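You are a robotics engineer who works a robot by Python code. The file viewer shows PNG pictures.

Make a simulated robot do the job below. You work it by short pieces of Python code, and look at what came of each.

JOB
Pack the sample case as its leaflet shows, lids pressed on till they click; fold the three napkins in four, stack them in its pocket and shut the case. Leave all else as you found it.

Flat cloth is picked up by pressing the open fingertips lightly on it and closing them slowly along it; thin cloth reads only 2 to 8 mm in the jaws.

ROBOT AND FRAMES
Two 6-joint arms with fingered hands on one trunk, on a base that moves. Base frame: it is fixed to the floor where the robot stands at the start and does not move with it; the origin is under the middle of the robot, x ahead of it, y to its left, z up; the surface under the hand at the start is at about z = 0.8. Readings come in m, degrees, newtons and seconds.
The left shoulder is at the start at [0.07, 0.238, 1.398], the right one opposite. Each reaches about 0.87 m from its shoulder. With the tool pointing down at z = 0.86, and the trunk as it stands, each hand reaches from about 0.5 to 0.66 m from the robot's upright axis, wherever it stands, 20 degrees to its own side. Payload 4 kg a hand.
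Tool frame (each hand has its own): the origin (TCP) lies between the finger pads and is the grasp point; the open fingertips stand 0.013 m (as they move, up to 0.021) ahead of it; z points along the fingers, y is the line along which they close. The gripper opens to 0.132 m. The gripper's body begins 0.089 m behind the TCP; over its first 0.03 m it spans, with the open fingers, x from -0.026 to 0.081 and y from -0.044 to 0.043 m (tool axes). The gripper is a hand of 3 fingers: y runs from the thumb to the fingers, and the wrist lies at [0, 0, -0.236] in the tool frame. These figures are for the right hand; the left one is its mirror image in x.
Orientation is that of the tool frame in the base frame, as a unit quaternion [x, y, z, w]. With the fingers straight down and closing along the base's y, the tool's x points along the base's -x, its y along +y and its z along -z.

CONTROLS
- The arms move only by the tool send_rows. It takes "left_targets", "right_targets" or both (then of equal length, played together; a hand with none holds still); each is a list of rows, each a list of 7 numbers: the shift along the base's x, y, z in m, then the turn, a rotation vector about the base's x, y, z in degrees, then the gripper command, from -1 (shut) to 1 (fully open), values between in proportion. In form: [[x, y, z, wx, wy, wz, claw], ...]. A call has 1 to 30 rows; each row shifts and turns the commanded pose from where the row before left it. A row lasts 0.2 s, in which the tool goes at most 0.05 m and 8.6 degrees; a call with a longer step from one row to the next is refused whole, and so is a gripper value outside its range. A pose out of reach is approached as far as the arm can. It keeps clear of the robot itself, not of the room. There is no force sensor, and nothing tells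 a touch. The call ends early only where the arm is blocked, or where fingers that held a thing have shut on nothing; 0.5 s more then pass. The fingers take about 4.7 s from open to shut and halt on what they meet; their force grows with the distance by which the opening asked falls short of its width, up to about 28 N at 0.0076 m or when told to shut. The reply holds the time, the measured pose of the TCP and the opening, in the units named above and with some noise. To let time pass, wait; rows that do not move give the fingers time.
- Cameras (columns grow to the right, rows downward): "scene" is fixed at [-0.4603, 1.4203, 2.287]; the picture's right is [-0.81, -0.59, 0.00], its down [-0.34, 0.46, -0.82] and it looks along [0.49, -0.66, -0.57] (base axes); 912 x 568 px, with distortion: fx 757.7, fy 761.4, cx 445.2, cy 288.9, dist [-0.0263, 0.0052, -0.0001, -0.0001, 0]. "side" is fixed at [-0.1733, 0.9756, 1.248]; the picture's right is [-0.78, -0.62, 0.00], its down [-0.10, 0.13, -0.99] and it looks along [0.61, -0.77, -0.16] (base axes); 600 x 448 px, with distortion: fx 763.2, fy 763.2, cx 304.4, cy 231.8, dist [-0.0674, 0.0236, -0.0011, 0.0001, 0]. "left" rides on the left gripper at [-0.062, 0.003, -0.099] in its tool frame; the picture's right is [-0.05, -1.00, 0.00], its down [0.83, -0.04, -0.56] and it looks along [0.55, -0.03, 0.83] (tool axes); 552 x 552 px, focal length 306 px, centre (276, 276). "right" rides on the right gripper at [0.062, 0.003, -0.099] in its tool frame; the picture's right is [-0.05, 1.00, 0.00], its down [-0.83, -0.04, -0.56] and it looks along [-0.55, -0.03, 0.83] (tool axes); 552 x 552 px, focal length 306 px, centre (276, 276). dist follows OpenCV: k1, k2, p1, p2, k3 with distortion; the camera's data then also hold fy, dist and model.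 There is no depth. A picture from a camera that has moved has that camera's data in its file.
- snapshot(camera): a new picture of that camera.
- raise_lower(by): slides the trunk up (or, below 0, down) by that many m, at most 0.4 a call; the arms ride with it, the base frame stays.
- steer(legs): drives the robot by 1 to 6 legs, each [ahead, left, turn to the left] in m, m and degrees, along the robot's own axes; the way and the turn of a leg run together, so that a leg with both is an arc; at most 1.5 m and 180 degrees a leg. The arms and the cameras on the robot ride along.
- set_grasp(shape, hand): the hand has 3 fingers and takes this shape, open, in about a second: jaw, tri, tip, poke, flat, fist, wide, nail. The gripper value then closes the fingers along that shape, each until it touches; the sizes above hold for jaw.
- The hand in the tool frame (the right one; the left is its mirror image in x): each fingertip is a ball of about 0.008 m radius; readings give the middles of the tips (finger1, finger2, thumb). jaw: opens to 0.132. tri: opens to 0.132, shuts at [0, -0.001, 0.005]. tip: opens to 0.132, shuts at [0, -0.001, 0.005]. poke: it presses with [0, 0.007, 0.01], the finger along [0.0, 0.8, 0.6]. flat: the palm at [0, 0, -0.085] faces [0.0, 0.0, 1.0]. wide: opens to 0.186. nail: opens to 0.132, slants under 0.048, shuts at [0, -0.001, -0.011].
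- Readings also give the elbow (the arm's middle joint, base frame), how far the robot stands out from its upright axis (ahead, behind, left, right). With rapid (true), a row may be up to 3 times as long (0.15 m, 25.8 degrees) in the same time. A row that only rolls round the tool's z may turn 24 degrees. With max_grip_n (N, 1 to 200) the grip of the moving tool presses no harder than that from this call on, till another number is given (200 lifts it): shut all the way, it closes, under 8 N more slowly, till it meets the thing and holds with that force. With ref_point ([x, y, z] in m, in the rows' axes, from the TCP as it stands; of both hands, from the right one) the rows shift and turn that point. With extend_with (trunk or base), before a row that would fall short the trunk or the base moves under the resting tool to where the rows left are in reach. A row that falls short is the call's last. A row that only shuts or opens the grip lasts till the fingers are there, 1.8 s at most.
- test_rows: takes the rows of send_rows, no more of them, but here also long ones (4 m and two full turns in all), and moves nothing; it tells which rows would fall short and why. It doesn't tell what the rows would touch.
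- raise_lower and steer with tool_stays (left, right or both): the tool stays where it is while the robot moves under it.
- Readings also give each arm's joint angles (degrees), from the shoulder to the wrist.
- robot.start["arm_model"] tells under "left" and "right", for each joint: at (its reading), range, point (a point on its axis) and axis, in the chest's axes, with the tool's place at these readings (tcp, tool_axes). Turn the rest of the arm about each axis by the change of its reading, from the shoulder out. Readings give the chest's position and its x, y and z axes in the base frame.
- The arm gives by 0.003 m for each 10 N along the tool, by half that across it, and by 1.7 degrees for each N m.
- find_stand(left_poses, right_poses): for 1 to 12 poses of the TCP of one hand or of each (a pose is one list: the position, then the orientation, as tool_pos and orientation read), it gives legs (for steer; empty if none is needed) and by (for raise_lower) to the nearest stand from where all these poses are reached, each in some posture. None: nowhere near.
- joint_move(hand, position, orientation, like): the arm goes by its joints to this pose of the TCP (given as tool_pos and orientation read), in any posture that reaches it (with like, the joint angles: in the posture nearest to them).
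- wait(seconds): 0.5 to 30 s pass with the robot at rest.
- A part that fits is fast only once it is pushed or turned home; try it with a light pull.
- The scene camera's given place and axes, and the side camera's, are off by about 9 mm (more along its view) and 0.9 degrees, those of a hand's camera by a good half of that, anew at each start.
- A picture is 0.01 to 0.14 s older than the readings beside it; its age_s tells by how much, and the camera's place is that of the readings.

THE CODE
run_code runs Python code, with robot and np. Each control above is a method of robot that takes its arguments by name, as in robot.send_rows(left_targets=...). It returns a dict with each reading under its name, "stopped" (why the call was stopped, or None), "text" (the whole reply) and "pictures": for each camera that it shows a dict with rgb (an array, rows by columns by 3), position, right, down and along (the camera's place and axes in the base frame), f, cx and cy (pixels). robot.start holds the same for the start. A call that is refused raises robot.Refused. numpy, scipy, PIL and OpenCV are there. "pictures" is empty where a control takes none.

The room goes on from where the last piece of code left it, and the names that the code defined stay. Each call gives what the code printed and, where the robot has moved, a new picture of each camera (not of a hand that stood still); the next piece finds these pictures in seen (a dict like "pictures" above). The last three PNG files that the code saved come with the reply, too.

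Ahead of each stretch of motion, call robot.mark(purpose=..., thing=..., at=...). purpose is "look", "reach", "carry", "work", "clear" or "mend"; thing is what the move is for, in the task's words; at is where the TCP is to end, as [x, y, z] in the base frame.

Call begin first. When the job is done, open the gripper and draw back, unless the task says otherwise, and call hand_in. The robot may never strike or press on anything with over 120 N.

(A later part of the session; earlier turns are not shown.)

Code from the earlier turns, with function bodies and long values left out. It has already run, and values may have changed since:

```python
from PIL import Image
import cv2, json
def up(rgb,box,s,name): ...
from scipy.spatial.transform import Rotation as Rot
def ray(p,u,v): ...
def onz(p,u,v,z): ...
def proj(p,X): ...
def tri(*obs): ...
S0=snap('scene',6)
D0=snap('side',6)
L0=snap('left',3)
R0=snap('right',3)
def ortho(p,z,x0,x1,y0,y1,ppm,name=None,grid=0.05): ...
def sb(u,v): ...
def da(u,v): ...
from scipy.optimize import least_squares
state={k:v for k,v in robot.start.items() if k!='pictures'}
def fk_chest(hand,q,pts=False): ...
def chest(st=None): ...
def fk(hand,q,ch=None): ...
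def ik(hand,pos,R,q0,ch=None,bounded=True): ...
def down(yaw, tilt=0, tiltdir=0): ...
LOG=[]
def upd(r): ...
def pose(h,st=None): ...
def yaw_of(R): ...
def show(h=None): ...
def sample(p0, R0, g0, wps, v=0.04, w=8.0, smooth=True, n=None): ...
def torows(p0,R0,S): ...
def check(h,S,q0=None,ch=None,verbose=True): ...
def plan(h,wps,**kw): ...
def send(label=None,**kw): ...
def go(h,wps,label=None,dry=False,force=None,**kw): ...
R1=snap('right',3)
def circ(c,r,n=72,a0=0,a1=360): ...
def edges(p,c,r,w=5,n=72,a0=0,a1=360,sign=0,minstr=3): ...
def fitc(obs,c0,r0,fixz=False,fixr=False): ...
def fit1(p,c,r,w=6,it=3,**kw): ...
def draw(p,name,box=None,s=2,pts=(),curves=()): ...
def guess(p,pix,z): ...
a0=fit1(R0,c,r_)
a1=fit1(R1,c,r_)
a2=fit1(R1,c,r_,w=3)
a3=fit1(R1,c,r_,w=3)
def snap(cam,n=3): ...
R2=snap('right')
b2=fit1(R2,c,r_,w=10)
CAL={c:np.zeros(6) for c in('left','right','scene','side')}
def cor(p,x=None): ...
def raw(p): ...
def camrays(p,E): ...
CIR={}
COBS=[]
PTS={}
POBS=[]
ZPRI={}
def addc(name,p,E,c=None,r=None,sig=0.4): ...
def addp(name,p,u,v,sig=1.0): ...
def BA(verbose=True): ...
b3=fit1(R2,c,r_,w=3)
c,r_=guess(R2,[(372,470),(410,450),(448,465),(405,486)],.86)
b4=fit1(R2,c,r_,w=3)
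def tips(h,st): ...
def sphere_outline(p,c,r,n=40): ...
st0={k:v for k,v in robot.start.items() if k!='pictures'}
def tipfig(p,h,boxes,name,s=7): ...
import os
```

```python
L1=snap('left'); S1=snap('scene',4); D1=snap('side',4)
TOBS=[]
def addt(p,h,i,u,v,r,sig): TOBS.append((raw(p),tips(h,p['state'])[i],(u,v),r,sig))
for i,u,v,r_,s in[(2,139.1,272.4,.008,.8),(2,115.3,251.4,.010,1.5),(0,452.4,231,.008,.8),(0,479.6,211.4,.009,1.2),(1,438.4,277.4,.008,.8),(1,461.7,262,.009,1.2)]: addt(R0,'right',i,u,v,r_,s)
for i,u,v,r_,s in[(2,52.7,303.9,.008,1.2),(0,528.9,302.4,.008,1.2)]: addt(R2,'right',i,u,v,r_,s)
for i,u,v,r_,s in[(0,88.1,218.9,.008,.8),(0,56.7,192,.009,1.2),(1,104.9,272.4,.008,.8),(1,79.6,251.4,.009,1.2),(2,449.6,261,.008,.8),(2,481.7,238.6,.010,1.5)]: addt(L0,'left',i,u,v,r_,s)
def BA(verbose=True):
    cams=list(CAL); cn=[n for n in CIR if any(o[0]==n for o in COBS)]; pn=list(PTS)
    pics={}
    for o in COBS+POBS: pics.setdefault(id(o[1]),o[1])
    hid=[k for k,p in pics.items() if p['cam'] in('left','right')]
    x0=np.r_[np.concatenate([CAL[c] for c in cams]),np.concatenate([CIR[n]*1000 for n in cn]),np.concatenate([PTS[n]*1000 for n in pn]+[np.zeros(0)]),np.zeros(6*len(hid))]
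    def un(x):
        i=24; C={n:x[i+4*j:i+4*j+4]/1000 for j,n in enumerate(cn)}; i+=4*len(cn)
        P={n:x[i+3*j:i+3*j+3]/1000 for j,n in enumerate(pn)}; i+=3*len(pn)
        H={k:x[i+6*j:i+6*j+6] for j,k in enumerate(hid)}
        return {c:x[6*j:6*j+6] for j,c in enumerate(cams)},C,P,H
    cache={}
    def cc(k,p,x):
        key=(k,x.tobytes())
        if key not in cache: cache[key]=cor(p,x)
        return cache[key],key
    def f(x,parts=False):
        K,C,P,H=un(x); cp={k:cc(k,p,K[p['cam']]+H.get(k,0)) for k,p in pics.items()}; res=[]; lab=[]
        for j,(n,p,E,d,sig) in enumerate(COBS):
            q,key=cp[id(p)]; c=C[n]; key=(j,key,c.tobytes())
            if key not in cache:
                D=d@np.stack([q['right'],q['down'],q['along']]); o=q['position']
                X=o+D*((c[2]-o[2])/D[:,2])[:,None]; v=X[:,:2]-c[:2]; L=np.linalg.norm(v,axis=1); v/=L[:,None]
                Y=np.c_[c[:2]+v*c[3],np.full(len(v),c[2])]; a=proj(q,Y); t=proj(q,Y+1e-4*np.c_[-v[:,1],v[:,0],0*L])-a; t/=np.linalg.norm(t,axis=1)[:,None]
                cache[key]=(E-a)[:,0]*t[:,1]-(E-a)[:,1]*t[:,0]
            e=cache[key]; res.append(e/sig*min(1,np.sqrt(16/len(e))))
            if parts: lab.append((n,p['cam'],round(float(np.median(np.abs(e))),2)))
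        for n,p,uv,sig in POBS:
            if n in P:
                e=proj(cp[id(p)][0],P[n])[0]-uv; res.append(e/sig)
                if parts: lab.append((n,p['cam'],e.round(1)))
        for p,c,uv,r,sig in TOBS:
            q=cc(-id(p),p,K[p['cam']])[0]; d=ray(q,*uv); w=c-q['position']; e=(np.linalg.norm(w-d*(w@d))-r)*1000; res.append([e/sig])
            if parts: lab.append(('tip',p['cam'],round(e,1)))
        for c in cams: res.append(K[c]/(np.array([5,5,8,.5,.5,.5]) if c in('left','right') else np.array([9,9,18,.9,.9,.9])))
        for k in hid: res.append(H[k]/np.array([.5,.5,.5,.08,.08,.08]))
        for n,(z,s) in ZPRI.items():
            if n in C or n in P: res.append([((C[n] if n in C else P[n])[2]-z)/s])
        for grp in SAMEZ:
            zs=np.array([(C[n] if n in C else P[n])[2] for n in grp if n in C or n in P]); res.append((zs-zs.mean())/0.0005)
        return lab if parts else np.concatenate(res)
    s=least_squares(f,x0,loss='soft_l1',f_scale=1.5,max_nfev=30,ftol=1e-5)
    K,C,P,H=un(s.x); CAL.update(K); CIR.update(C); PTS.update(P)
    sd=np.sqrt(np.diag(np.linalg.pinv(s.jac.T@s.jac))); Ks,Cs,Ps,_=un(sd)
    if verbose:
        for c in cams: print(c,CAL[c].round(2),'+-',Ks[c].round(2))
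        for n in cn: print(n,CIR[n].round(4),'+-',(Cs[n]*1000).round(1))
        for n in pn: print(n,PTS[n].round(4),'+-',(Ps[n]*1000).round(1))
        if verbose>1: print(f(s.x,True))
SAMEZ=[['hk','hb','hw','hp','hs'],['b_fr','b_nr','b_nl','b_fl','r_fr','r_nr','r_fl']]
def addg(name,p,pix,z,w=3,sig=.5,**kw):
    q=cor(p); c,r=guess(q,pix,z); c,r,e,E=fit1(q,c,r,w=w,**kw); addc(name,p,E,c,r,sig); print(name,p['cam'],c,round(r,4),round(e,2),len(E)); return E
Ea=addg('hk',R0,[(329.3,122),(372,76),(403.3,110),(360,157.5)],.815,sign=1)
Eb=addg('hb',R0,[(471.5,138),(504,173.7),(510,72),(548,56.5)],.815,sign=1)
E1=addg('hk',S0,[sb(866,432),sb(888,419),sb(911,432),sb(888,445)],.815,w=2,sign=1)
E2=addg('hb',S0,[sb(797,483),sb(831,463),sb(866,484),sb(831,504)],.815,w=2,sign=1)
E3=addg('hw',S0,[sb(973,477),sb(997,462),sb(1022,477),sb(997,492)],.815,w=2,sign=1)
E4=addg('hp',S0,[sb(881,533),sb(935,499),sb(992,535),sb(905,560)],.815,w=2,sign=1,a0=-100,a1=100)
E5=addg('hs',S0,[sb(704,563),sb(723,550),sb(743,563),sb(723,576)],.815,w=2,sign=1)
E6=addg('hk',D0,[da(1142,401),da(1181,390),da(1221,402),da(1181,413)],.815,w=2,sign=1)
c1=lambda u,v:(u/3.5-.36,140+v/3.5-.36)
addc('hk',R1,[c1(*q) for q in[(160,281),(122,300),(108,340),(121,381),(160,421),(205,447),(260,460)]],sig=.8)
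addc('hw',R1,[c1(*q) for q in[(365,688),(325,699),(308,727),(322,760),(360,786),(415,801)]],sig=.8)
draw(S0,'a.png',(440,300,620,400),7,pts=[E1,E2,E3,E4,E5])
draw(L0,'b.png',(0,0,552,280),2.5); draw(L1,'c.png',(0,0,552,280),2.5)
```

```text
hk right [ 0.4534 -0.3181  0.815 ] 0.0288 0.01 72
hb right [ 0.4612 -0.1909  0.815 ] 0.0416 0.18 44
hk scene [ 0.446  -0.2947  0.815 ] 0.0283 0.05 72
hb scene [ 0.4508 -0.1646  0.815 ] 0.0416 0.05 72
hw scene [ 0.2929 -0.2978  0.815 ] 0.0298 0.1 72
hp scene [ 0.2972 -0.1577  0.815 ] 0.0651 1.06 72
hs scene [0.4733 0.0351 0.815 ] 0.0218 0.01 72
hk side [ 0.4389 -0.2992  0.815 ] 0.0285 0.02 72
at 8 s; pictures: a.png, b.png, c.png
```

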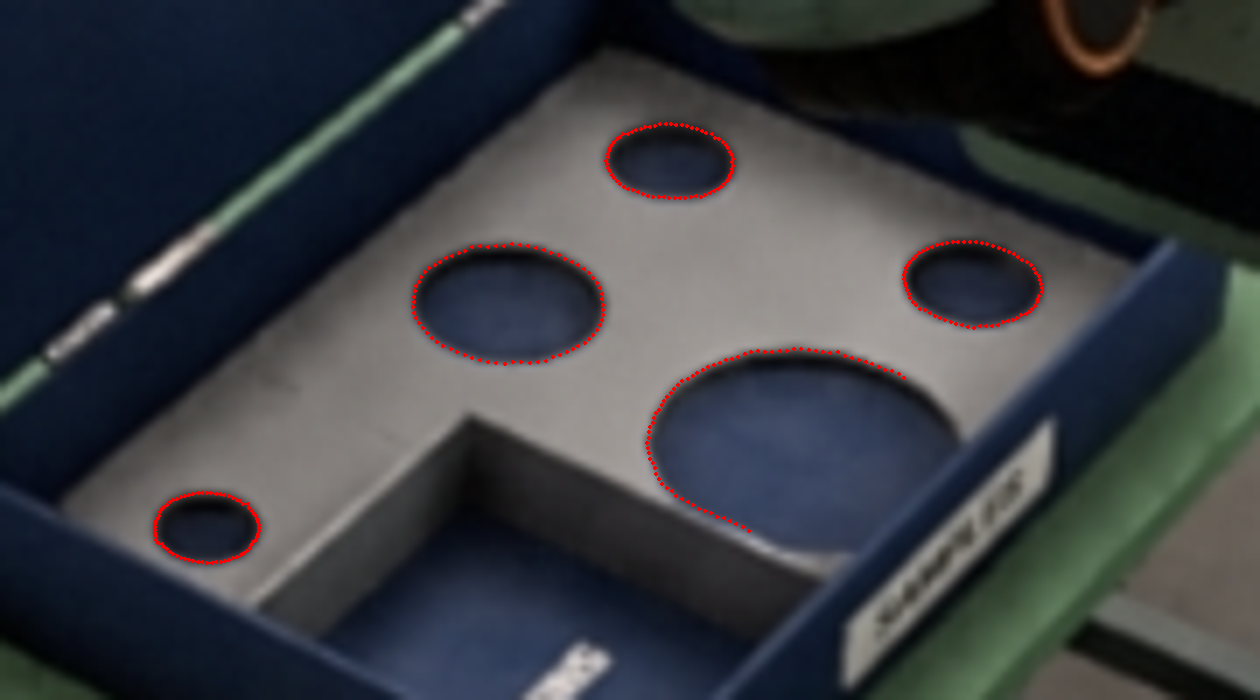

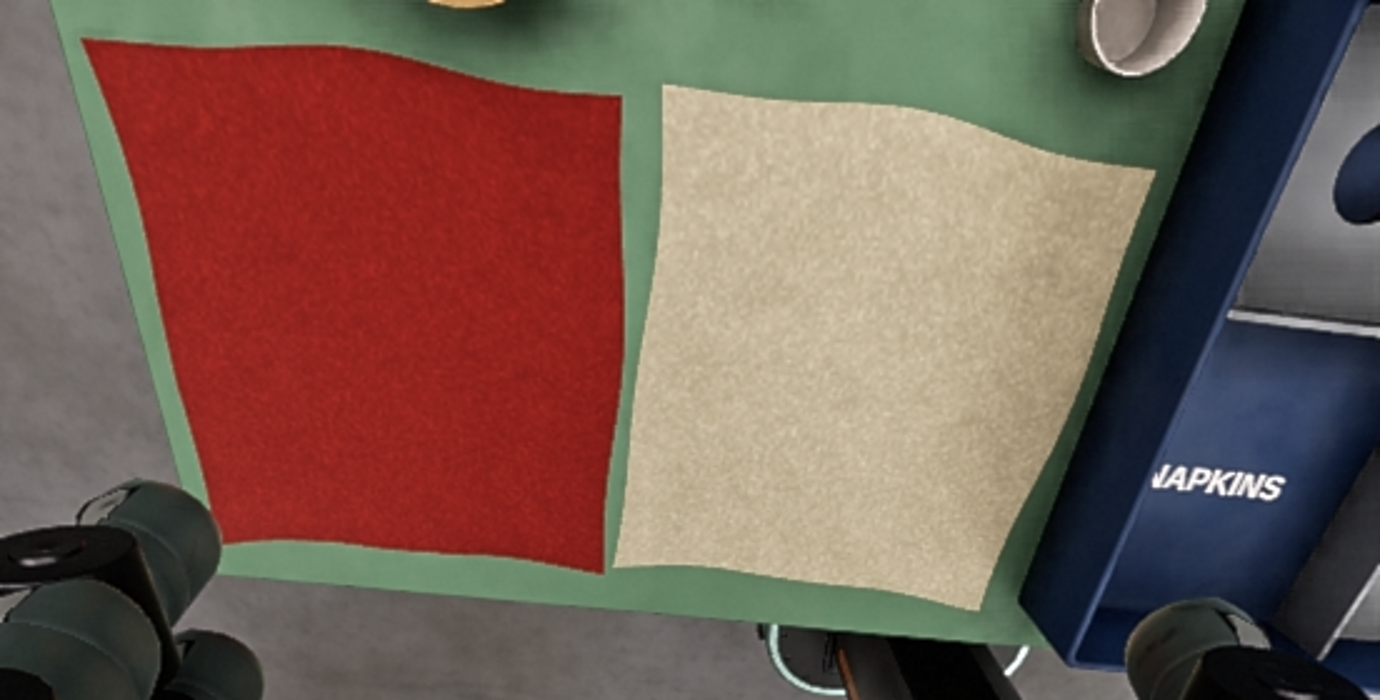

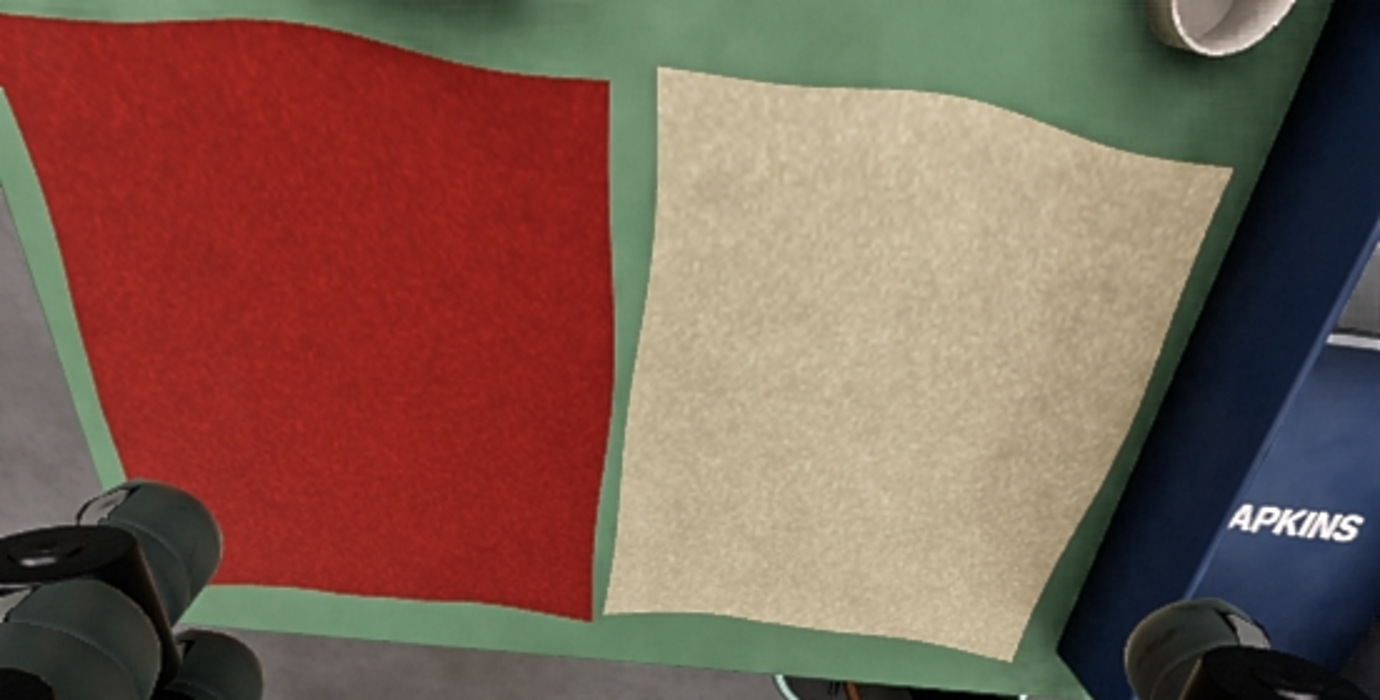

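```python
COBS[:]=[o for o in COBS if o[0]!='hp']; del CIR['hp']
Ep=addg('hp',S0,[sb(881,533),sb(935,499),sb(992,535),sb(895,553)],.815,w=2,sign=1,a0=-100,a1=80)
l=lambda u,v:(u/2.5-.3,v/2.5-.3)
for n,a,b,s in[('r_fl',(81,38),None,(329,935)),('r_fr',(622,96),(609,81),(507,774)),('r_nr',(604,574),(592,621),(703,897)),('b_fl',(663,85),(657,67),(516,760)),('b_nl',(614,566),(604,613),(705,888)),('b_fr',(1156,171),(1233,169),(673,629)),('b_nr',(979,610),(1011,661),(861,737))]:
    addp(n,L0,*l(*a),.5)
    if b: addp(n,L1,*l(*b),.5)
    addp(n,S0,*sb(*s),.8)
addp('b_fr',D0,*da(803,589),1.0)
addp('pocket',S0,440+469/7-.43,300+412/7-.43,.7); addp('pocket',D0,*da(1069,443),.7)
addp('cbl_top',S0,*sb(634,538),1.2); addp('cbl_top',D0,*da(731,423),1.5)
addp('cfl_top',S0,*sb(868,668),1.2); addp('cfl_top',D0,*da(1196,552),1.5); addp('cfl_top',L0,*l(1070,661),1.5)
addp('lid_br',D0,380+367/5-.4,200+457/5-.4,1); addp('lid_br',R0,270+57/4-.4,40+862/4-.4,1)
addp('foam_br',D0,380+372/5-.4,200+636/5-.4,1); addp('foam_br',S0,440+607/7-.4,300+46/7-.4,1)
Ek=addg('klid',S0,[sb(567,544),sb(596,525),sb(625,544),sb(596,563)],.81,w=2,sign=-1)
Ek=addg('klid',D0,[da(620,490),da(671,473),da(723,490),da(671,506)],.81,w=1.5,sign=-1)
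addg('scup',S0,[sb(585,606),sb(608,591),sb(633,606),sb(608,621)],.835,w=1.5,it=1)
addg('scup',D0,[da(637,534),da(678,519),da(721,534),da(678,549)],.835,w=1.5,it=1)
addg('kcup',S0,[sb(307,675),sb(338,654),sb(369,675),sb(338,696)],.85,w=1.5,it=1)
addg('kcup',D0,[da(73,577),da(133,552),da(194,570),da(133,597)],.85,w=1.5,it=1)
addg('bowl',S0,[sb(341,750),sb(399,707),sb(458,748),sb(399,795)],.85,w=2,it=2)
addg('bowl',D0,[da(80,668),da(130,628),da(215,613),da(300,628),da(330,658)],.85,w=2,it=2,a0=-130,a1=30)
import time; t0=time.time(); BA(2); print(time.time()-t0)
```

```text
hp scene [ 0.2955 -0.1564  0.815 ] 0.0668 0.06 72
klid scene [0.6185 0.0908 0.81  ] 0.0345 0.04 71
klid side [0.6226 0.0712 0.81  ] 0.0345 0.67 65
scup scene [0.522  0.1903 0.835 ] 0.0254 0.58 64
scup side [0.5263 0.1758 0.835 ] 0.0247 0.66 66
kcup scene [0.6789 0.4581 0.85  ] 0.0312 0.62 59
kcup side [0.687  0.4358 0.85  ] 0.0317 0.42 59
bowl scene [0.5563 0.4957 0.85  ] 0.0594 0.66 72
bowl side [0.5676 0.4757 0.85  ] 0.0592 0.02 72
left [ 0.2  -0.28  1.15 -0.22  0.05  0.02] +- [2.14 1.7  2.55 0.42 0.4  0.34]
right [-4.51 -4.56 -3.28  0.03 -0.34 -0.17] +- [1.1  1.02 1.82 0.16 0.23 0.3 ]
scene [-0.13  0.16 -0.3   0.05 -0.01 -0.22] +- [ 7.66  8.04 13.04  0.2   0.19  0.37]
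side [-0.26  0.09 -0.86 -0.25 -0.54 -0.46] +- [5.64 6.33 8.69 0.25 0.25 0.31]
plate [ 0.5322 -0.5463  0.8111  0.0765] +- [0.7 0.8 2.3 0.6]
wlid [ 0.262  -0.4827  0.799   0.0415] +- [3.4 1.6 3.3 0.5]
wcup [ 0.2391 -0.658   0.8565  0.0387] +- [4.2 2.5 3.1 0.5]
hk [ 0.4535 -0.3173  0.8133  0.0291] +- [1.  1.1 2.4 0.2]
hb [ 0.461  -0.1897  0.8138  0.0418] +- [1.7 1.8 2.4 0.3]
hw [ 0.2933 -0.2984  0.8153  0.0296] +- [2.  3.  2.6 0.6]
hs [0.4735 0.0347 0.8154 0.0218] +- [2.4 3.  2.6 0.5]
hp [ 0.2957 -0.1569  0.8155  0.0671] +- [2.8 2.7 2.7 1.6]
klid [0.6186 0.0906 0.8101 0.0344] +- [4.3 5.5 4.3 0.4]
scup [0.5226 0.1905 0.835  0.0249] +- [4.2 5.3 4.4 0.4]
kcup [0.6781 0.4567 0.8499 0.0314] +- [7.6 7.  6.5 0.4]
bowl [0.556  0.4946 0.851  0.06  ] +- [6.7 6.6 6.3 0.6]
r_fl [0.5073 0.6721 0.7794] +- [11.8  9.1 10.2]
r_fr [0.5066 0.4025 0.7629] +- [3.5 3.1 7.5]
r_nr [0.2304 0.416  0.7784] +- [3.3 3.2 5.9]
b_fl [0.5128 0.3802 0.7607] +- [3.6 3.1 7.8]
b_nl [0.2362 0.4077 0.7784] +- [3.3 3.2 6. ]
b_fr [0.4883 0.1103 0.7797] +- [3.7 4.9 5.7]
b_nr [0.2164 0.1368 0.7789] +- [3.1 4.8 6.3]
pocket [ 0.3974 -0.0492  0.8577] +- [ 7.1 11.4  8.7]
cbl_top [0.5296 0.128  0.8891] +- [ 9.8 12.2 10.4]
cfl_top [0.2284 0.1155 0.8702] +- [3.7 6.6 5.5]
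lid_br [ 0.5316 -0.3878  0.8815] +- [6.  1.7 7.9]
foam_br [ 0.5099 -0.3526  0.8168] +- [ 9.8 16.3  9.9]
[('plate', 'right', 0.14), ('plate', 'right', 0.18), ('plate', 'right', 0.19), ('wlid', 'right', 0.12), ('wcup', 'right', 0.27), ('wlid', 'right', 0.1), ('wcup', 'right', 0.23), ('hk', 'right', 0.15), ('hb', 'right', 0.18), ('hk', 'scene', 2.61), ('hb', 'scene', 3.64), ('hw', 'scene', 0.83), ('hs', 'scene', 0.49), ('hk', 'side', 4.04), ('hk', 'right', 2.05), ('hw', 'right', 6.78), ('hp', 'scene', 0.67), ('klid', 'scene', 0.43), ('klid', 'side', 0.23), ('scup', 'scene', 0.64), ('scup', 'side', 0.66), ('kcup', 'scene', 0.29), ('kcup', 'side', 0.79), ('bowl', 'scene', 0.22), ('bowl', 'side', 0.37), ('r_fl', 'left', array([6.1, 7.4])), ('r_fl', 'scene', array([-5.4, -1.6])), ('r_fr', 'left', array([0.6, 0. ])), ('r_fr', 'left', array([1.2, 0.7])), ('r_fr', 'scene', array([-3.4,  0.1])), ('r_nr', 'left', array([-0.8, -0.7])), ('r_nr', 'left', array([-0.1, -1.4])), ('r_nr', 'scene', array([-0.3,  0.6])), ('b_fl', 'left', array([ 0.7, -0.2])), ('b_fl', 'left', array([1.2, 0.9])), ('b_fl', 'scene', array([-3.4,  0.2])), ('b_nl', 'left', array([-0.3, -0.2])), ('b_nl', 'left', array([ 0.1, -1.2])), ('b_nl', 'scene', array([-1.1,  0.9])), ('b_fr', 'left', array([-1.3, -0.2])), ('b_fr', 'left', array([-3. , -0.3])), ('b_fr', 'scene', array([ 0.6, -4.5])), ('b_nr', 'left', array([-1.1, -1.1])), ('b_nr', 'left', array([-1.1, -2.5])), ('b_nr', 'scene', array([ 0.9, -0.4])), ('b_fr', 'side', array([3.8, 2. ])), ('pocket', 'scene', array([0.7, 1. ])), ('pocket', 'side', array([ 4.8, -2.4])), ('cbl_top', 'scene', array([0.9, 0.5])), ('cbl_top', 'side', array([ 4.4, -3.4])), ('cfl_top', 'scene', array([ 0.7, -3.9])), ('cfl_top', 'side', array([5.3, 3.7])), ('cfl_top', 'left', array([-4.7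, -0.9])), ('lid_br', 'side', array([ 5.4, -3. ])), ('lid_br', 'right', array([-1.9, -4.1])), ('foam_br', 'side', array([ 4.4, -2.3])), ('foam_br', 'scene', array([1.4, 1.2])), ('tip', 'right', np.float64(5.9)), ('tip', 'right', np.float64(2.7)), ('tip', 'right', np.float64(2.0)), ('tip', 'right', np.float64(-0.6)), ('tip', 'right', np.float64(1.9)), ('tip', 'right', np.float64(1.8)), ('tip', 'right', np.float64(5.0)), ('tip', 'right', np.float64(15.9)), ('tip', 'left', np.float64(-3.1)), ('tip', 'left', np.float64(1.6)), ('tip', 'left', np.float64(-3.5)), ('tip', 'left', np.float64(1.8)), ('tip', 'left', np.float64(-1.8)), ('tip', 'left', np.float64(2.5))]
10.825808763504028
at 8 s; pictures: none, as the robot has not moved
```

```python
TOBS[7]=(TOBS[7][0],tips('right',R2['state'])[1],TOBS[7][2],.008,1.5)
_lsq=least_squares
class _S: pass
def gn(f,x0,it=10,**kw):
    x=np.array(x0,float)
    for k in range(it):
        r=f(x); J=np.empty((len(r),len(x)))
        for j in range(len(x)):
            y=x.copy(); y[j]+=1e-3; J[:,j]=(f(y)-r)/1e-3
        w=np.ones(len(r)) if k<GN_LIN else (1+(r/1.5)**2)**-.25
        Jw=J*w[:,None]; dx=-np.linalg.solve(Jw.T@Jw+1e-6*np.eye(len(x)),Jw.T@(r*w)); x+=dx
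        if k>=GN_LIN+1 and np.abs(dx).max()<0.05: break
    s=_S(); s.x=x; s.jac=Jw; return s
GN_LIN=3
def least_squares(f,x0,**kw):
    if kw.get('ftol')==1e-5: return gn(f,x0)
    return _lsq(f,x0,**kw)
t0=time.time(); BA(2); print(time.time()-t0)
```

```text
left [ 1.15 -0.1   7.59 -0.28 -0.17  0.23] +- [1.1  1.03 0.97 0.34 0.32 0.24]
right [-6.8  -1.96 -9.38 -0.18  0.08 -0.43] +- [0.75 0.8  0.81 0.15 0.17 0.21]
scene [ 3.78 -1.69 -0.17  0.47  0.09  1.31] +- [7.12 6.84 9.12 0.17 0.17 0.21]
side [  2.69 -13.44   1.69  -0.65  -0.36  -0.22] +- [4.82 5.63 5.93 0.24 0.2  0.25]
plate [ 0.5329 -0.5457  0.82    0.0759] +- [0.5 0.6 1.4 0.3]
wlid [ 0.2636 -0.4847  0.808   0.0414] +- [3.1 1.2 2.7 0.4]
wcup [ 0.2426 -0.6589  0.8662  0.0386] +- [3.7 1.8 2.3 0.5]
hk [ 0.4536 -0.3176  0.8163  0.0295] +- [0.8 0.7 1.4 0.2]
hb [ 0.4605 -0.1875  0.8162  0.0426] +- [1.2 1.1 1.4 0.2]
hw [ 0.2984 -0.3146  0.8163  0.0303] +- [1.2 1.4 1.4 0.5]
hs [0.4873 0.0125 0.8163 0.022 ] +- [1.6 1.8 1.5 0.5]
hp [ 0.3058 -0.1747  0.8163  0.0654] +- [2.  1.5 1.5 1.2]
klid [0.6473 0.0498 0.7966 0.0355] +- [2.9 3.5 3.2 0.3]
scup [0.549  0.1546 0.8232 0.0252] +- [2.7 3.2 3.2 0.3]
kcup [0.7162 0.4219 0.8375 0.0321] +- [5.2 4.3 5.1 0.3]
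bowl [0.5868 0.4664 0.8415 0.061 ] +- [4.4 4.1 4.9 0.5]
r_fl [0.5102 0.6619 0.7977] +- [2.9 3.4 3.2]
r_fr [0.5    0.3995 0.7975] +- [2.3 1.8 3.2]
r_nr [0.2369 0.4132 0.7975] +- [2.5 2.1 3.2]
b_fl [0.5055 0.3791 0.7975] +- [2.3 1.8 3.2]
b_nl [0.243  0.4058 0.7976] +- [2.4 2.1 3.2]
b_fr [0.4821 0.1193 0.7974] +- [2.3 2.9 3.2]
b_nr [0.2206 0.1458 0.7975] +- [2.1 2.9 3.2]
pocket [ 0.4196 -0.0853  0.8435] +- [3.4 5.6 3.4]
cbl_top [0.5614 0.09   0.8731] +- [7.  8.4 5.8]
cfl_top [0.2301 0.1181 0.8806] +- [2.2 3.3 3.3]
lid_br [ 0.541  -0.3875  0.8773] +- [1.8 1.  2.8]
foam_br [ 0.5373 -0.4028  0.7965] +- [ 5.6 10.1  5.1]
[('plate', 'right', 0.13), ('plate', 'right', 0.13), ('plate', 'right', 0.15), ('wlid', 'right', 0.05), ('wcup', 'right', 0.24), ('wlid', 'right', 0.1), ('wcup', 'right', 0.27), ('hk', 'right', 0.03), ('hb', 'right', 0.2), ('hk', 'scene', 0.18), ('hb', 'scene', 0.14), ('hw', 'scene', 0.09), ('hs', 'scene', 0.05), ('hk', 'side', 3.96), ('hk', 'right', 0.3), ('hw', 'right', 0.32), ('hp', 'scene', 0.13), ('klid', 'scene', 0.12), ('klid', 'side', 0.23), ('scup', 'scene', 0.32), ('scup', 'side', 0.34), ('kcup', 'scene', 0.23), ('kcup', 'side', 0.09), ('bowl', 'scene', 0.12), ('bowl', 'side', 0.08), ('r_fl', 'left', array([ 0.2, -0. ])), ('r_fl', 'scene', array([-1.1,  0.7])), ('r_fr', 'left', array([-0. ,  0.1])), ('r_fr', 'left', array([-0. , -0.1])), ('r_fr', 'scene', array([ 0.1, -0.3])), ('r_nr', 'left', array([-0.2, -0.2])), ('r_nr', 'left', array([ 0., -0.])), ('r_nr', 'scene', array([ 1.2, -0.2])), ('b_fl', 'left', array([-0. , -0.1])), ('b_fl', 'left', array([0. , 0.1])), ('b_fl', 'scene', array([-0.2, -0.4])), ('b_nl', 'left', array([0.1, 0. ])), ('b_nl', 'left', array([-0. , -0.1])), ('b_nl', 'scene', array([0.1, 0.3])), ('b_fr', 'left', array([-0. , -0.1])),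 ('b_fr', 'left', array([-0.1,  0. ])), ('b_fr', 'scene', array([ 0.8, -0.2])), ('b_nr', 'left', array([-0.1,  0.2])), ('b_nr', 'left', array([ 0.2, -0.1])), ('b_nr', 'scene', array([-0.3,  0.3])), ('b_fr', 'side', array([-0.1, -2.5])), ('pocket', 'scene', array([-0.1, -0. ])), ('pocket', 'side', array([0., 0.])), ('cbl_top', 'scene', array([-0.6,  0.1])), ('cbl_top', 'side', array([ 0.5, -0. ])), ('cfl_top', 'scene', array([ 0.5, -2.3])), ('cfl_top', 'side', array([-0.5,  0.9])), ('cfl_top', 'left', array([-0.5,  0.3])), ('lid_br', 'side', array([-2.5, -1. ])), ('lid_br', 'right', array([-0.2, -0.6])), ('foam_br', 'side', array([0.1, 0. ])), ('foam_br', 'scene', array([-0.2, -0. ])), ('tip', 'right', np.float64(2.0)), ('tip', 'right', np.float64(-1.2)), ('tip', 'right', np.float64(-0.1)), ('tip', 'right', np.float64(-2.1)), ('tip', 'right', np.float64(-0.9)), ('tip', 'right', np.float64(-0.5)), ('tip', 'right', np.float64(-0.0)), ('tip', 'right', np.float64(0.6)), ('tip', 'left', np.float64(0.5)), ('tip', 'left', np.float64(-0.5)), ('tip', 'left', np.float64(-0.2)), ('tip', 'left', np.float64(0.5)), ('tip', 'left', np.float64(0.6)), ('tip', 'left', np.float64(0.4))]
4.136831283569336
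at 8 s; pictures: none, as the robot has not moved
```

```python
# side-camera circles -> centre points (thin ellipses fit badly)
for o in [o for o in COBS if o[1]['cam']=='side']:
    n,p,E=o[:3]; q=cor(p); c0,r0=guess(q,E,CIR[n][2]); c0,r0,_=fitc([(q,E)],c0,r0,fixz=True)
    POBS.append((n+'_c',p,proj(q,c0)[0],0.6))
    so=[x for x in COBS if x[0]==n and x[1]['cam']!='side']
    for x in so:
        if len(x[2])>20:
            q=cor(x[1]); c1_,r1=guess(q,x[2],CIR[n][2]); c1_,r1,_=fitc([(q,x[2])],c1_,r1,fixz=True); POBS.append((n+'_c',x[1],proj(q,c1_)[0],0.6))
    PTS[n+'_c']=CIR[n][:3].copy(); SAMEZ.append([n,n+'_c'])
COBS[:]=[o for o in COBS if o[1]['cam']!='side']
BA(1)
c=CIR['plate']
robot.mark(purpose='reach',thing='plate',at=[c[0],c[1],0.814])
go('right',[dict(p=[c[0],c[1],0.86],R=down(180),g=0.9),dict(p=[c[0],c[1],0.814],v=0.025,g=0.86)],'atplate')
print(state['right_fingertips'])
```

```text
left [ 1.1  -0.29  7.28 -0.47 -0.13  0.26] +- [1.09 1.05 0.95 0.35 0.32 0.25]
right [-6.85 -2.01 -9.16 -0.18  0.09 -0.48] +- [0.75 0.79 0.82 0.15 0.17 0.21]
scene [ 1.9  -3.76  7.24  0.43  0.16  1.32] +- [7.3  7.   9.58 0.18 0.18 0.22]
side [ 1.12  2.91 -0.87  0.47 -0.21  0.08] +- [5.98 6.77 6.69 0.33 0.23 0.51]
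plate [ 0.5329 -0.5456  0.8202  0.0758] +- [0.5 0.6 1.5 0.3]
wlid [ 0.264  -0.4849  0.8082  0.0413] +- [3.1 1.2 2.7 0.4]
wcup [ 0.2432 -0.6589  0.8663  0.0385] +- [3.7 1.8 2.3 0.5]
hk [ 0.4536 -0.318   0.8168  0.0293] +- [0.8 0.7 1.5 0.2]
hb [ 0.4603 -0.1883  0.8167  0.0424] +- [1.2 1.1 1.4 0.2]
hw [ 0.2987 -0.3151  0.8167  0.0302] +- [1.2 1.4 1.4 0.5]
hs [0.4874 0.011  0.8167 0.0219] +- [1.6 1.9 1.5 0.5]
hp [ 0.3062 -0.1756  0.8167  0.0652] +- [2.  1.5 1.5 1.2]
klid [0.6353 0.0627 0.8129 0.0352] +- [4.5 5.  5.6 0.5]
scup [0.5411 0.1613 0.8343 0.0251] +- [3.7 4.1 5.  0.5]
kcup [0.7082 0.4256 0.8475 0.0316] +- [7.  5.4 8.1 0.5]
bowl [0.5836 0.4671 0.847  0.0604] +- [5.6 4.6 7.3 0.6]
r_fl [0.5087 0.6591 0.8014] +- [2.9 3.5 3.4]
r_fr [0.4987 0.3989 0.8012] +- [2.4 1.8 3.4]
r_nr [0.2373 0.4126 0.8013] +- [2.5 2.1 3.4]
b_fl [0.5041 0.3786 0.8013] +- [2.4 1.8 3.4]
b_nl [0.2433 0.4052 0.8013] +- [2.5 2.1 3.4]
b_fr [0.4809 0.1208 0.8013] +- [2.4 3.  3.4]
b_nr [0.2208 0.1466 0.8013] +- [2.2 2.9 3.4]
pocket [ 0.4133 -0.0749  0.8549] +- [3.4 5.5 3.5]
cbl_top [0.5536 0.0984 0.8843] +- [6.9 8.2 6.1]
cfl_top [0.2302 0.1187 0.8828] +- [2.2 3.3 3.6]
lid_br [ 0.5343 -0.3874  0.8895] +- [1.8 0.9 2.9]
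foam_br [ 0.5229 -0.3772  0.8181] +- [5.5 9.8 5.2]
hk_c [ 0.4536 -0.318   0.8168] +- [0.9 0.9 1.6]
klid_c [0.6354 0.0628 0.8129] +- [5.1 6.  5.6]
scup_c [0.5416 0.1631 0.8343] +- [4.4 5.1 4.9]
kcup_c [0.7082 0.4257 0.8475] +- [7.6 5.6 8.1]
bowl_c [0.5837 0.4675 0.847 ] +- [6.2 5.  7.2]
right [ 0.5323 -0.5458  0.8145] yaw -180.0 z [ 0.004  0.    -1.   ] open 0.1724 q [35.6, 32.1, 0.0, 40.6, 26.0, -81.3, 65.9]
t 9.7 base [0.0013, 0.0023, 0.0] chest [0.0033, -0.0003, 1.3279] stopped None
  off [-0.0006 -0.0002  0.0005]
[[0.012, 0.0937, -0.0076], [-0.0121, 0.0944, -0.0082], [0.0005, -0.095, -0.0099]]
at 10 s; pictures: scene, right, side
```

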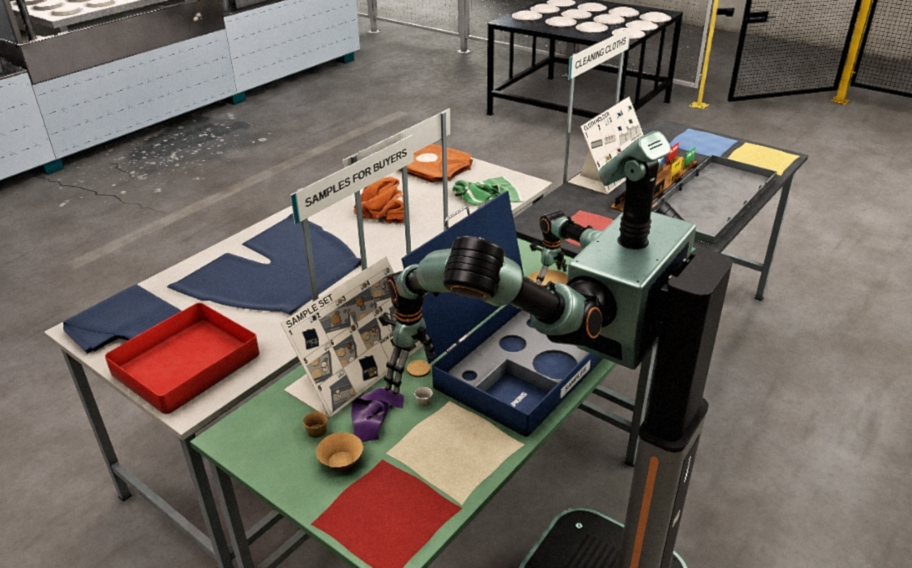

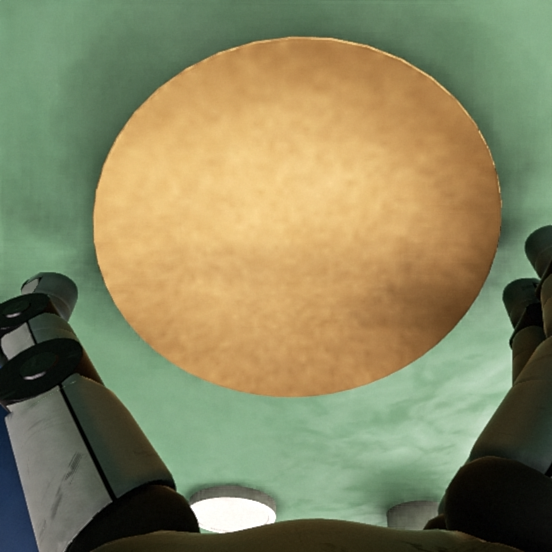

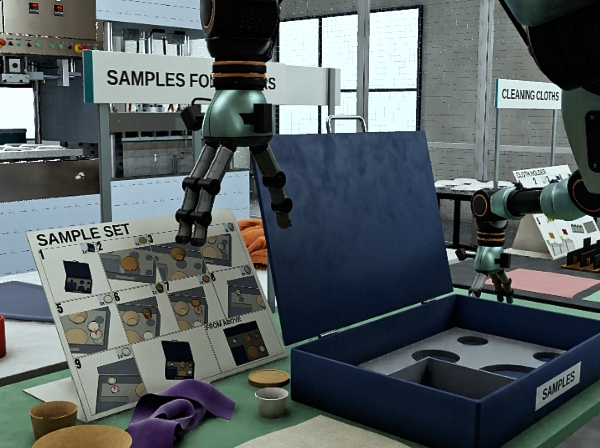

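```python
R3=snap('right'); c=CIR['plate']
cc,rr,e,E=fit1(cor(R3),c[:3],c[3],w=8); print(cc,rr,e)
addc('plate',R3,E); BA(0); print(CAL['right'],CIR['plate'],CIR['hp'])
```

```text
[ 0.5334 -0.5454  0.8202] 0.07580597702321944 0.06538429426858339
[-6.7824 -1.7274 -9.0422 -0.1083  0.0911 -0.5097] [ 0.5331 -0.5456  0.82    0.0758] [ 0.3062 -0.1756  0.8166  0.0652]
at 10 s; pictures: none, as the robot has not moved
```

```python
def shut(h,force,g=-1,label=None,n=1,dp=(0,0,0)):
    r=send(label,**{h+'_targets':[[*dp,0,0,0,g]]+[[0,0,0,0,0,0,g]]*(n-1)},max_grip_n=force); show(h); print(state[h+'_fingertips']); return r
r=send('x',right_targets=[[0.0005,0,-0.003,0,0,0,0.8],[0,0,0,0,0,0,0.4]],max_grip_n=8); show('right'); print(state['right_fingertips'])
```

```text
right [ 0.5329 -0.5453  0.8114] yaw -180.0 z [ 0.004  0.    -1.   ] open 0.1506 q [36.1, 31.8, 0.0, 39.4, 25.7, -80.6, 65.6]
t 11.1 base [0.0013, 0.0023, 0.0] chest [0.0033, -0.0002, 1.3279] stopped None
[[0.0122, 0.0803, 0.0012], [-0.0122, 0.0801, 0.0014], [0.0002, -0.0816, -0.0004]]
at 11 s; pictures: scene, right, side
```

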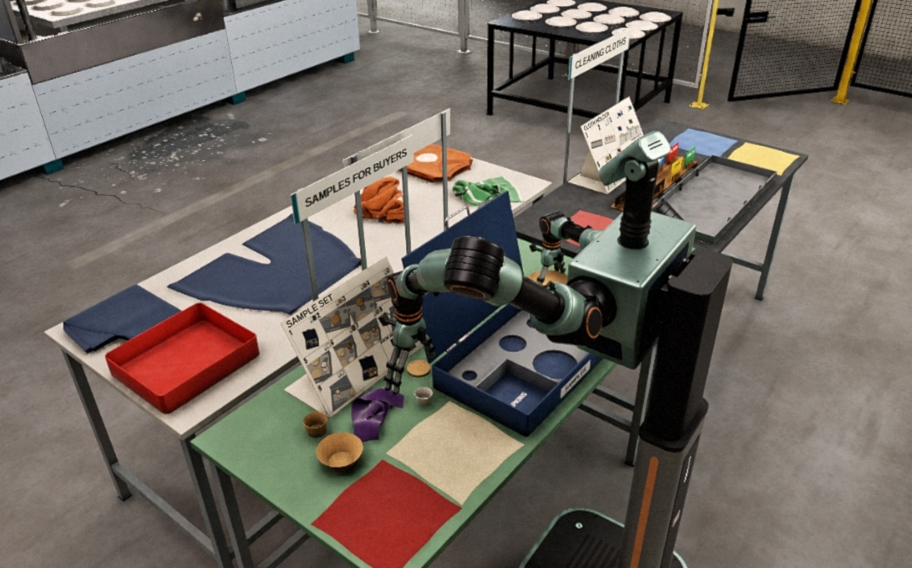

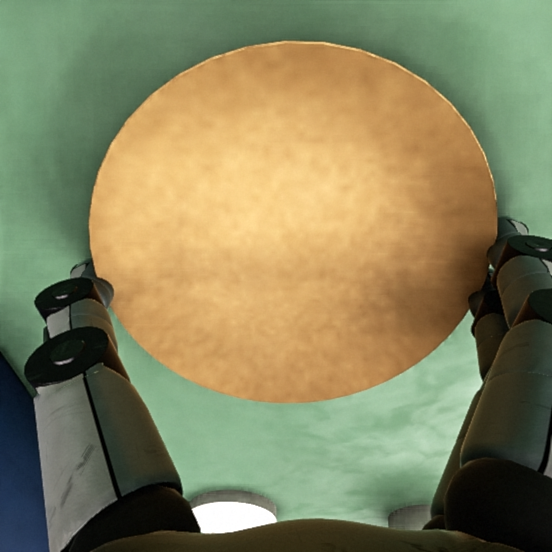

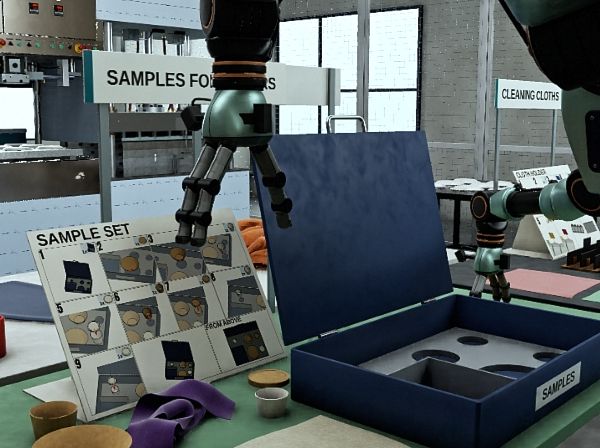

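```python
hp=CIR['hp']
robot.mark(purpose='carry',thing='plate',at=[hp[0],hp[1],0.826])
upd(robot.raise_lower(by=0.13)); show('right')
R4=snap('right'); p,R=pose('right')
cc,rr,e,E=fit1(cor(R4),p+[0,0,0.009],0.0758,w=10); print(cc-p,rr,e)
W=[dict(p=[0.40,-0.46,0.94],R=down(180)),dict(p=[0.345,-0.33,0.935]),dict(p=[0.335,-0.215,0.92])]
go('right',W,dry=True)
go('right',W+[dict(p=[hp[0],hp[1],0.826])],dry=True)
```

```text
right [ 0.5335 -0.5456  0.9408] yaw -180.0 z [ 0.004  0.    -1.   ] open 0.1476 q [36.3, 31.7, 0.0, 38.9, 25.6, -80.3, 65.4]
t 13.2 base [0.0013, 0.0023, 0.0] chest [0.0042, -0.0003, 1.4587] stopped None
[0.0006 0.0013 0.009 ] 0.07482428601166645 0.3991127874472117
right n 12 maxerr 0.00 qmin [-15.  -6.   0.  48.  -6. -99.  69.] qmax [ 30.  39.   0. 113.  39. -83.  99.] end [-15.  -6.   0. 113.  -6. -98.  88.]
every row is in reach
right fingertips at the last pose, as now bent (base frame): [[0.346, -0.293, 0.918], [0.322, -0.293, 0.918], [0.334, -0.132, 0.92]]
right n 15 maxerr 0.00 qmin [-18. -12.   0.  48. -11. -99.  69.] qmax [ 30.  40.   0. 113.  39. -79.  99.] end [-18. -12.   0.  97. -11. -79.  89.]
right hand would fall short: row 14, 15 (row 14: the arm would meet the robot's body; short by 0.028 m and 0.0 degrees; no clear posture reaches the last pose from here; it does with the base 0.071 m ahead and 0.071 to the left; it does with the tool turned by [15.0, 0.0, 0.0] degrees about the base axes; with extend_with the robot looks for a place from which the rows are in reach)
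right fingertips at the last pose, as now bent (base frame): [[0.317, -0.254, 0.824], [0.293, -0.254, 0.824], [0.305, -0.093, 0.826]]
at 13 s; pictures: scene, right, left, side
```

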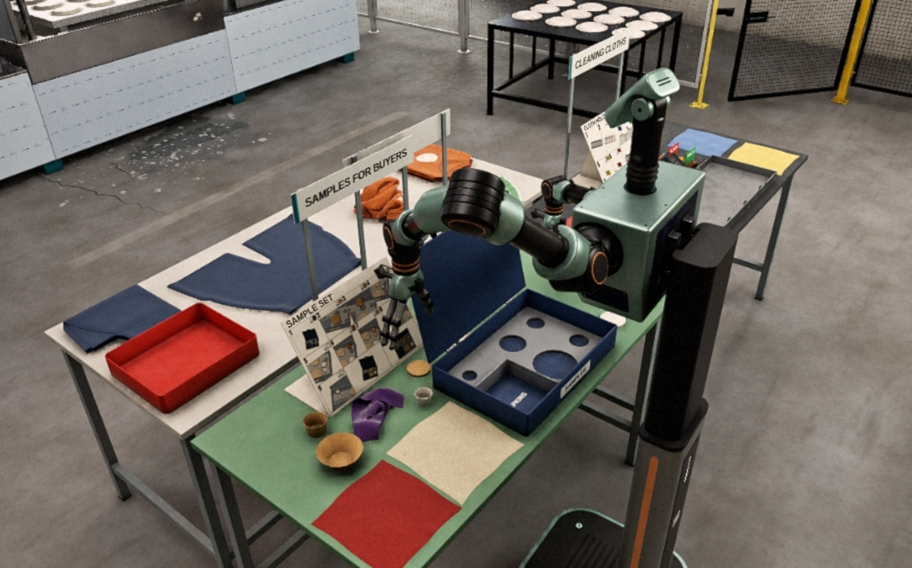

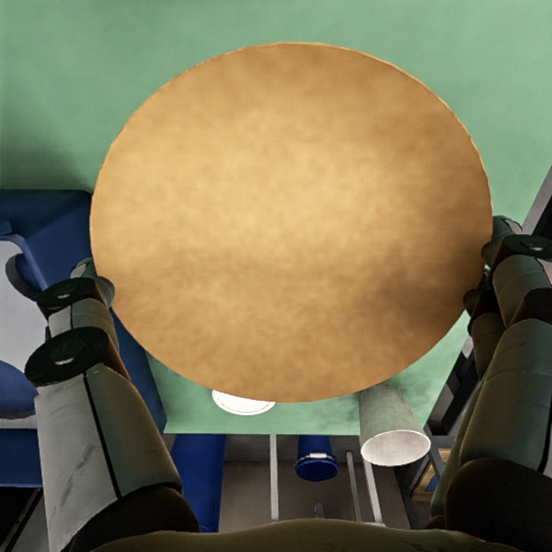

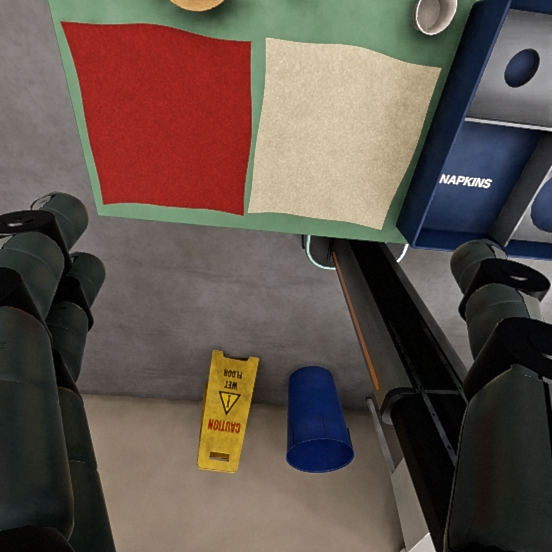

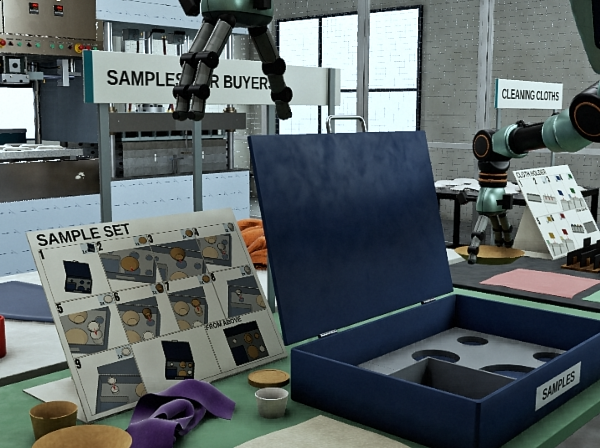

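```python
L2=snap('left'); S2=snap('scene',4)
go('right',[dict(p=[0.40,-0.50,0.94],R=down(180)),dict(p=[0.285,-0.33,0.935])],'carry')
r=upd(robot.steer(legs=[[0.05,0.14,0]])); show()
draw(L2,'a.png',(380,0,552,270),4)
draw(S2,'b.png',(400,260,640,440),5)
```

```text
right [ 0.2842 -0.3295  0.9358] yaw -180.0 z [ 0.  0. -1.] open 0.1476 q [-26.3, 29.4, 0.0, 120.4, 26.1, -90.7, 104.4]
t 15.8 base [0.0013, 0.0023, 0.0] chest [0.0023, -0.0002, 1.4587] stopped None
  off [-0.0008  0.0005  0.0008]
left [0.4615 0.501  1.2501] yaw -0.2 z [-0.002 -0.002 -1.   ] open 0.1319 q [-17.8, 136.7, 0.0, 121.7, -56.6, 51.4, -62.6]
right [ 0.3324 -0.1899  0.9363] yaw 179.8 z [-0.002 -0.002 -1.   ] open 0.1428 q [-26.2, 29.5, 0.0, 120.4, 26.2, -90.7, 104.4]
t 17.8 base [0.048, 0.1383, 0.0] chest [0.0516, 0.1411, 1.4587] stopped None
at 18 s; pictures: scene, right, left, side, a.png, b.png
```

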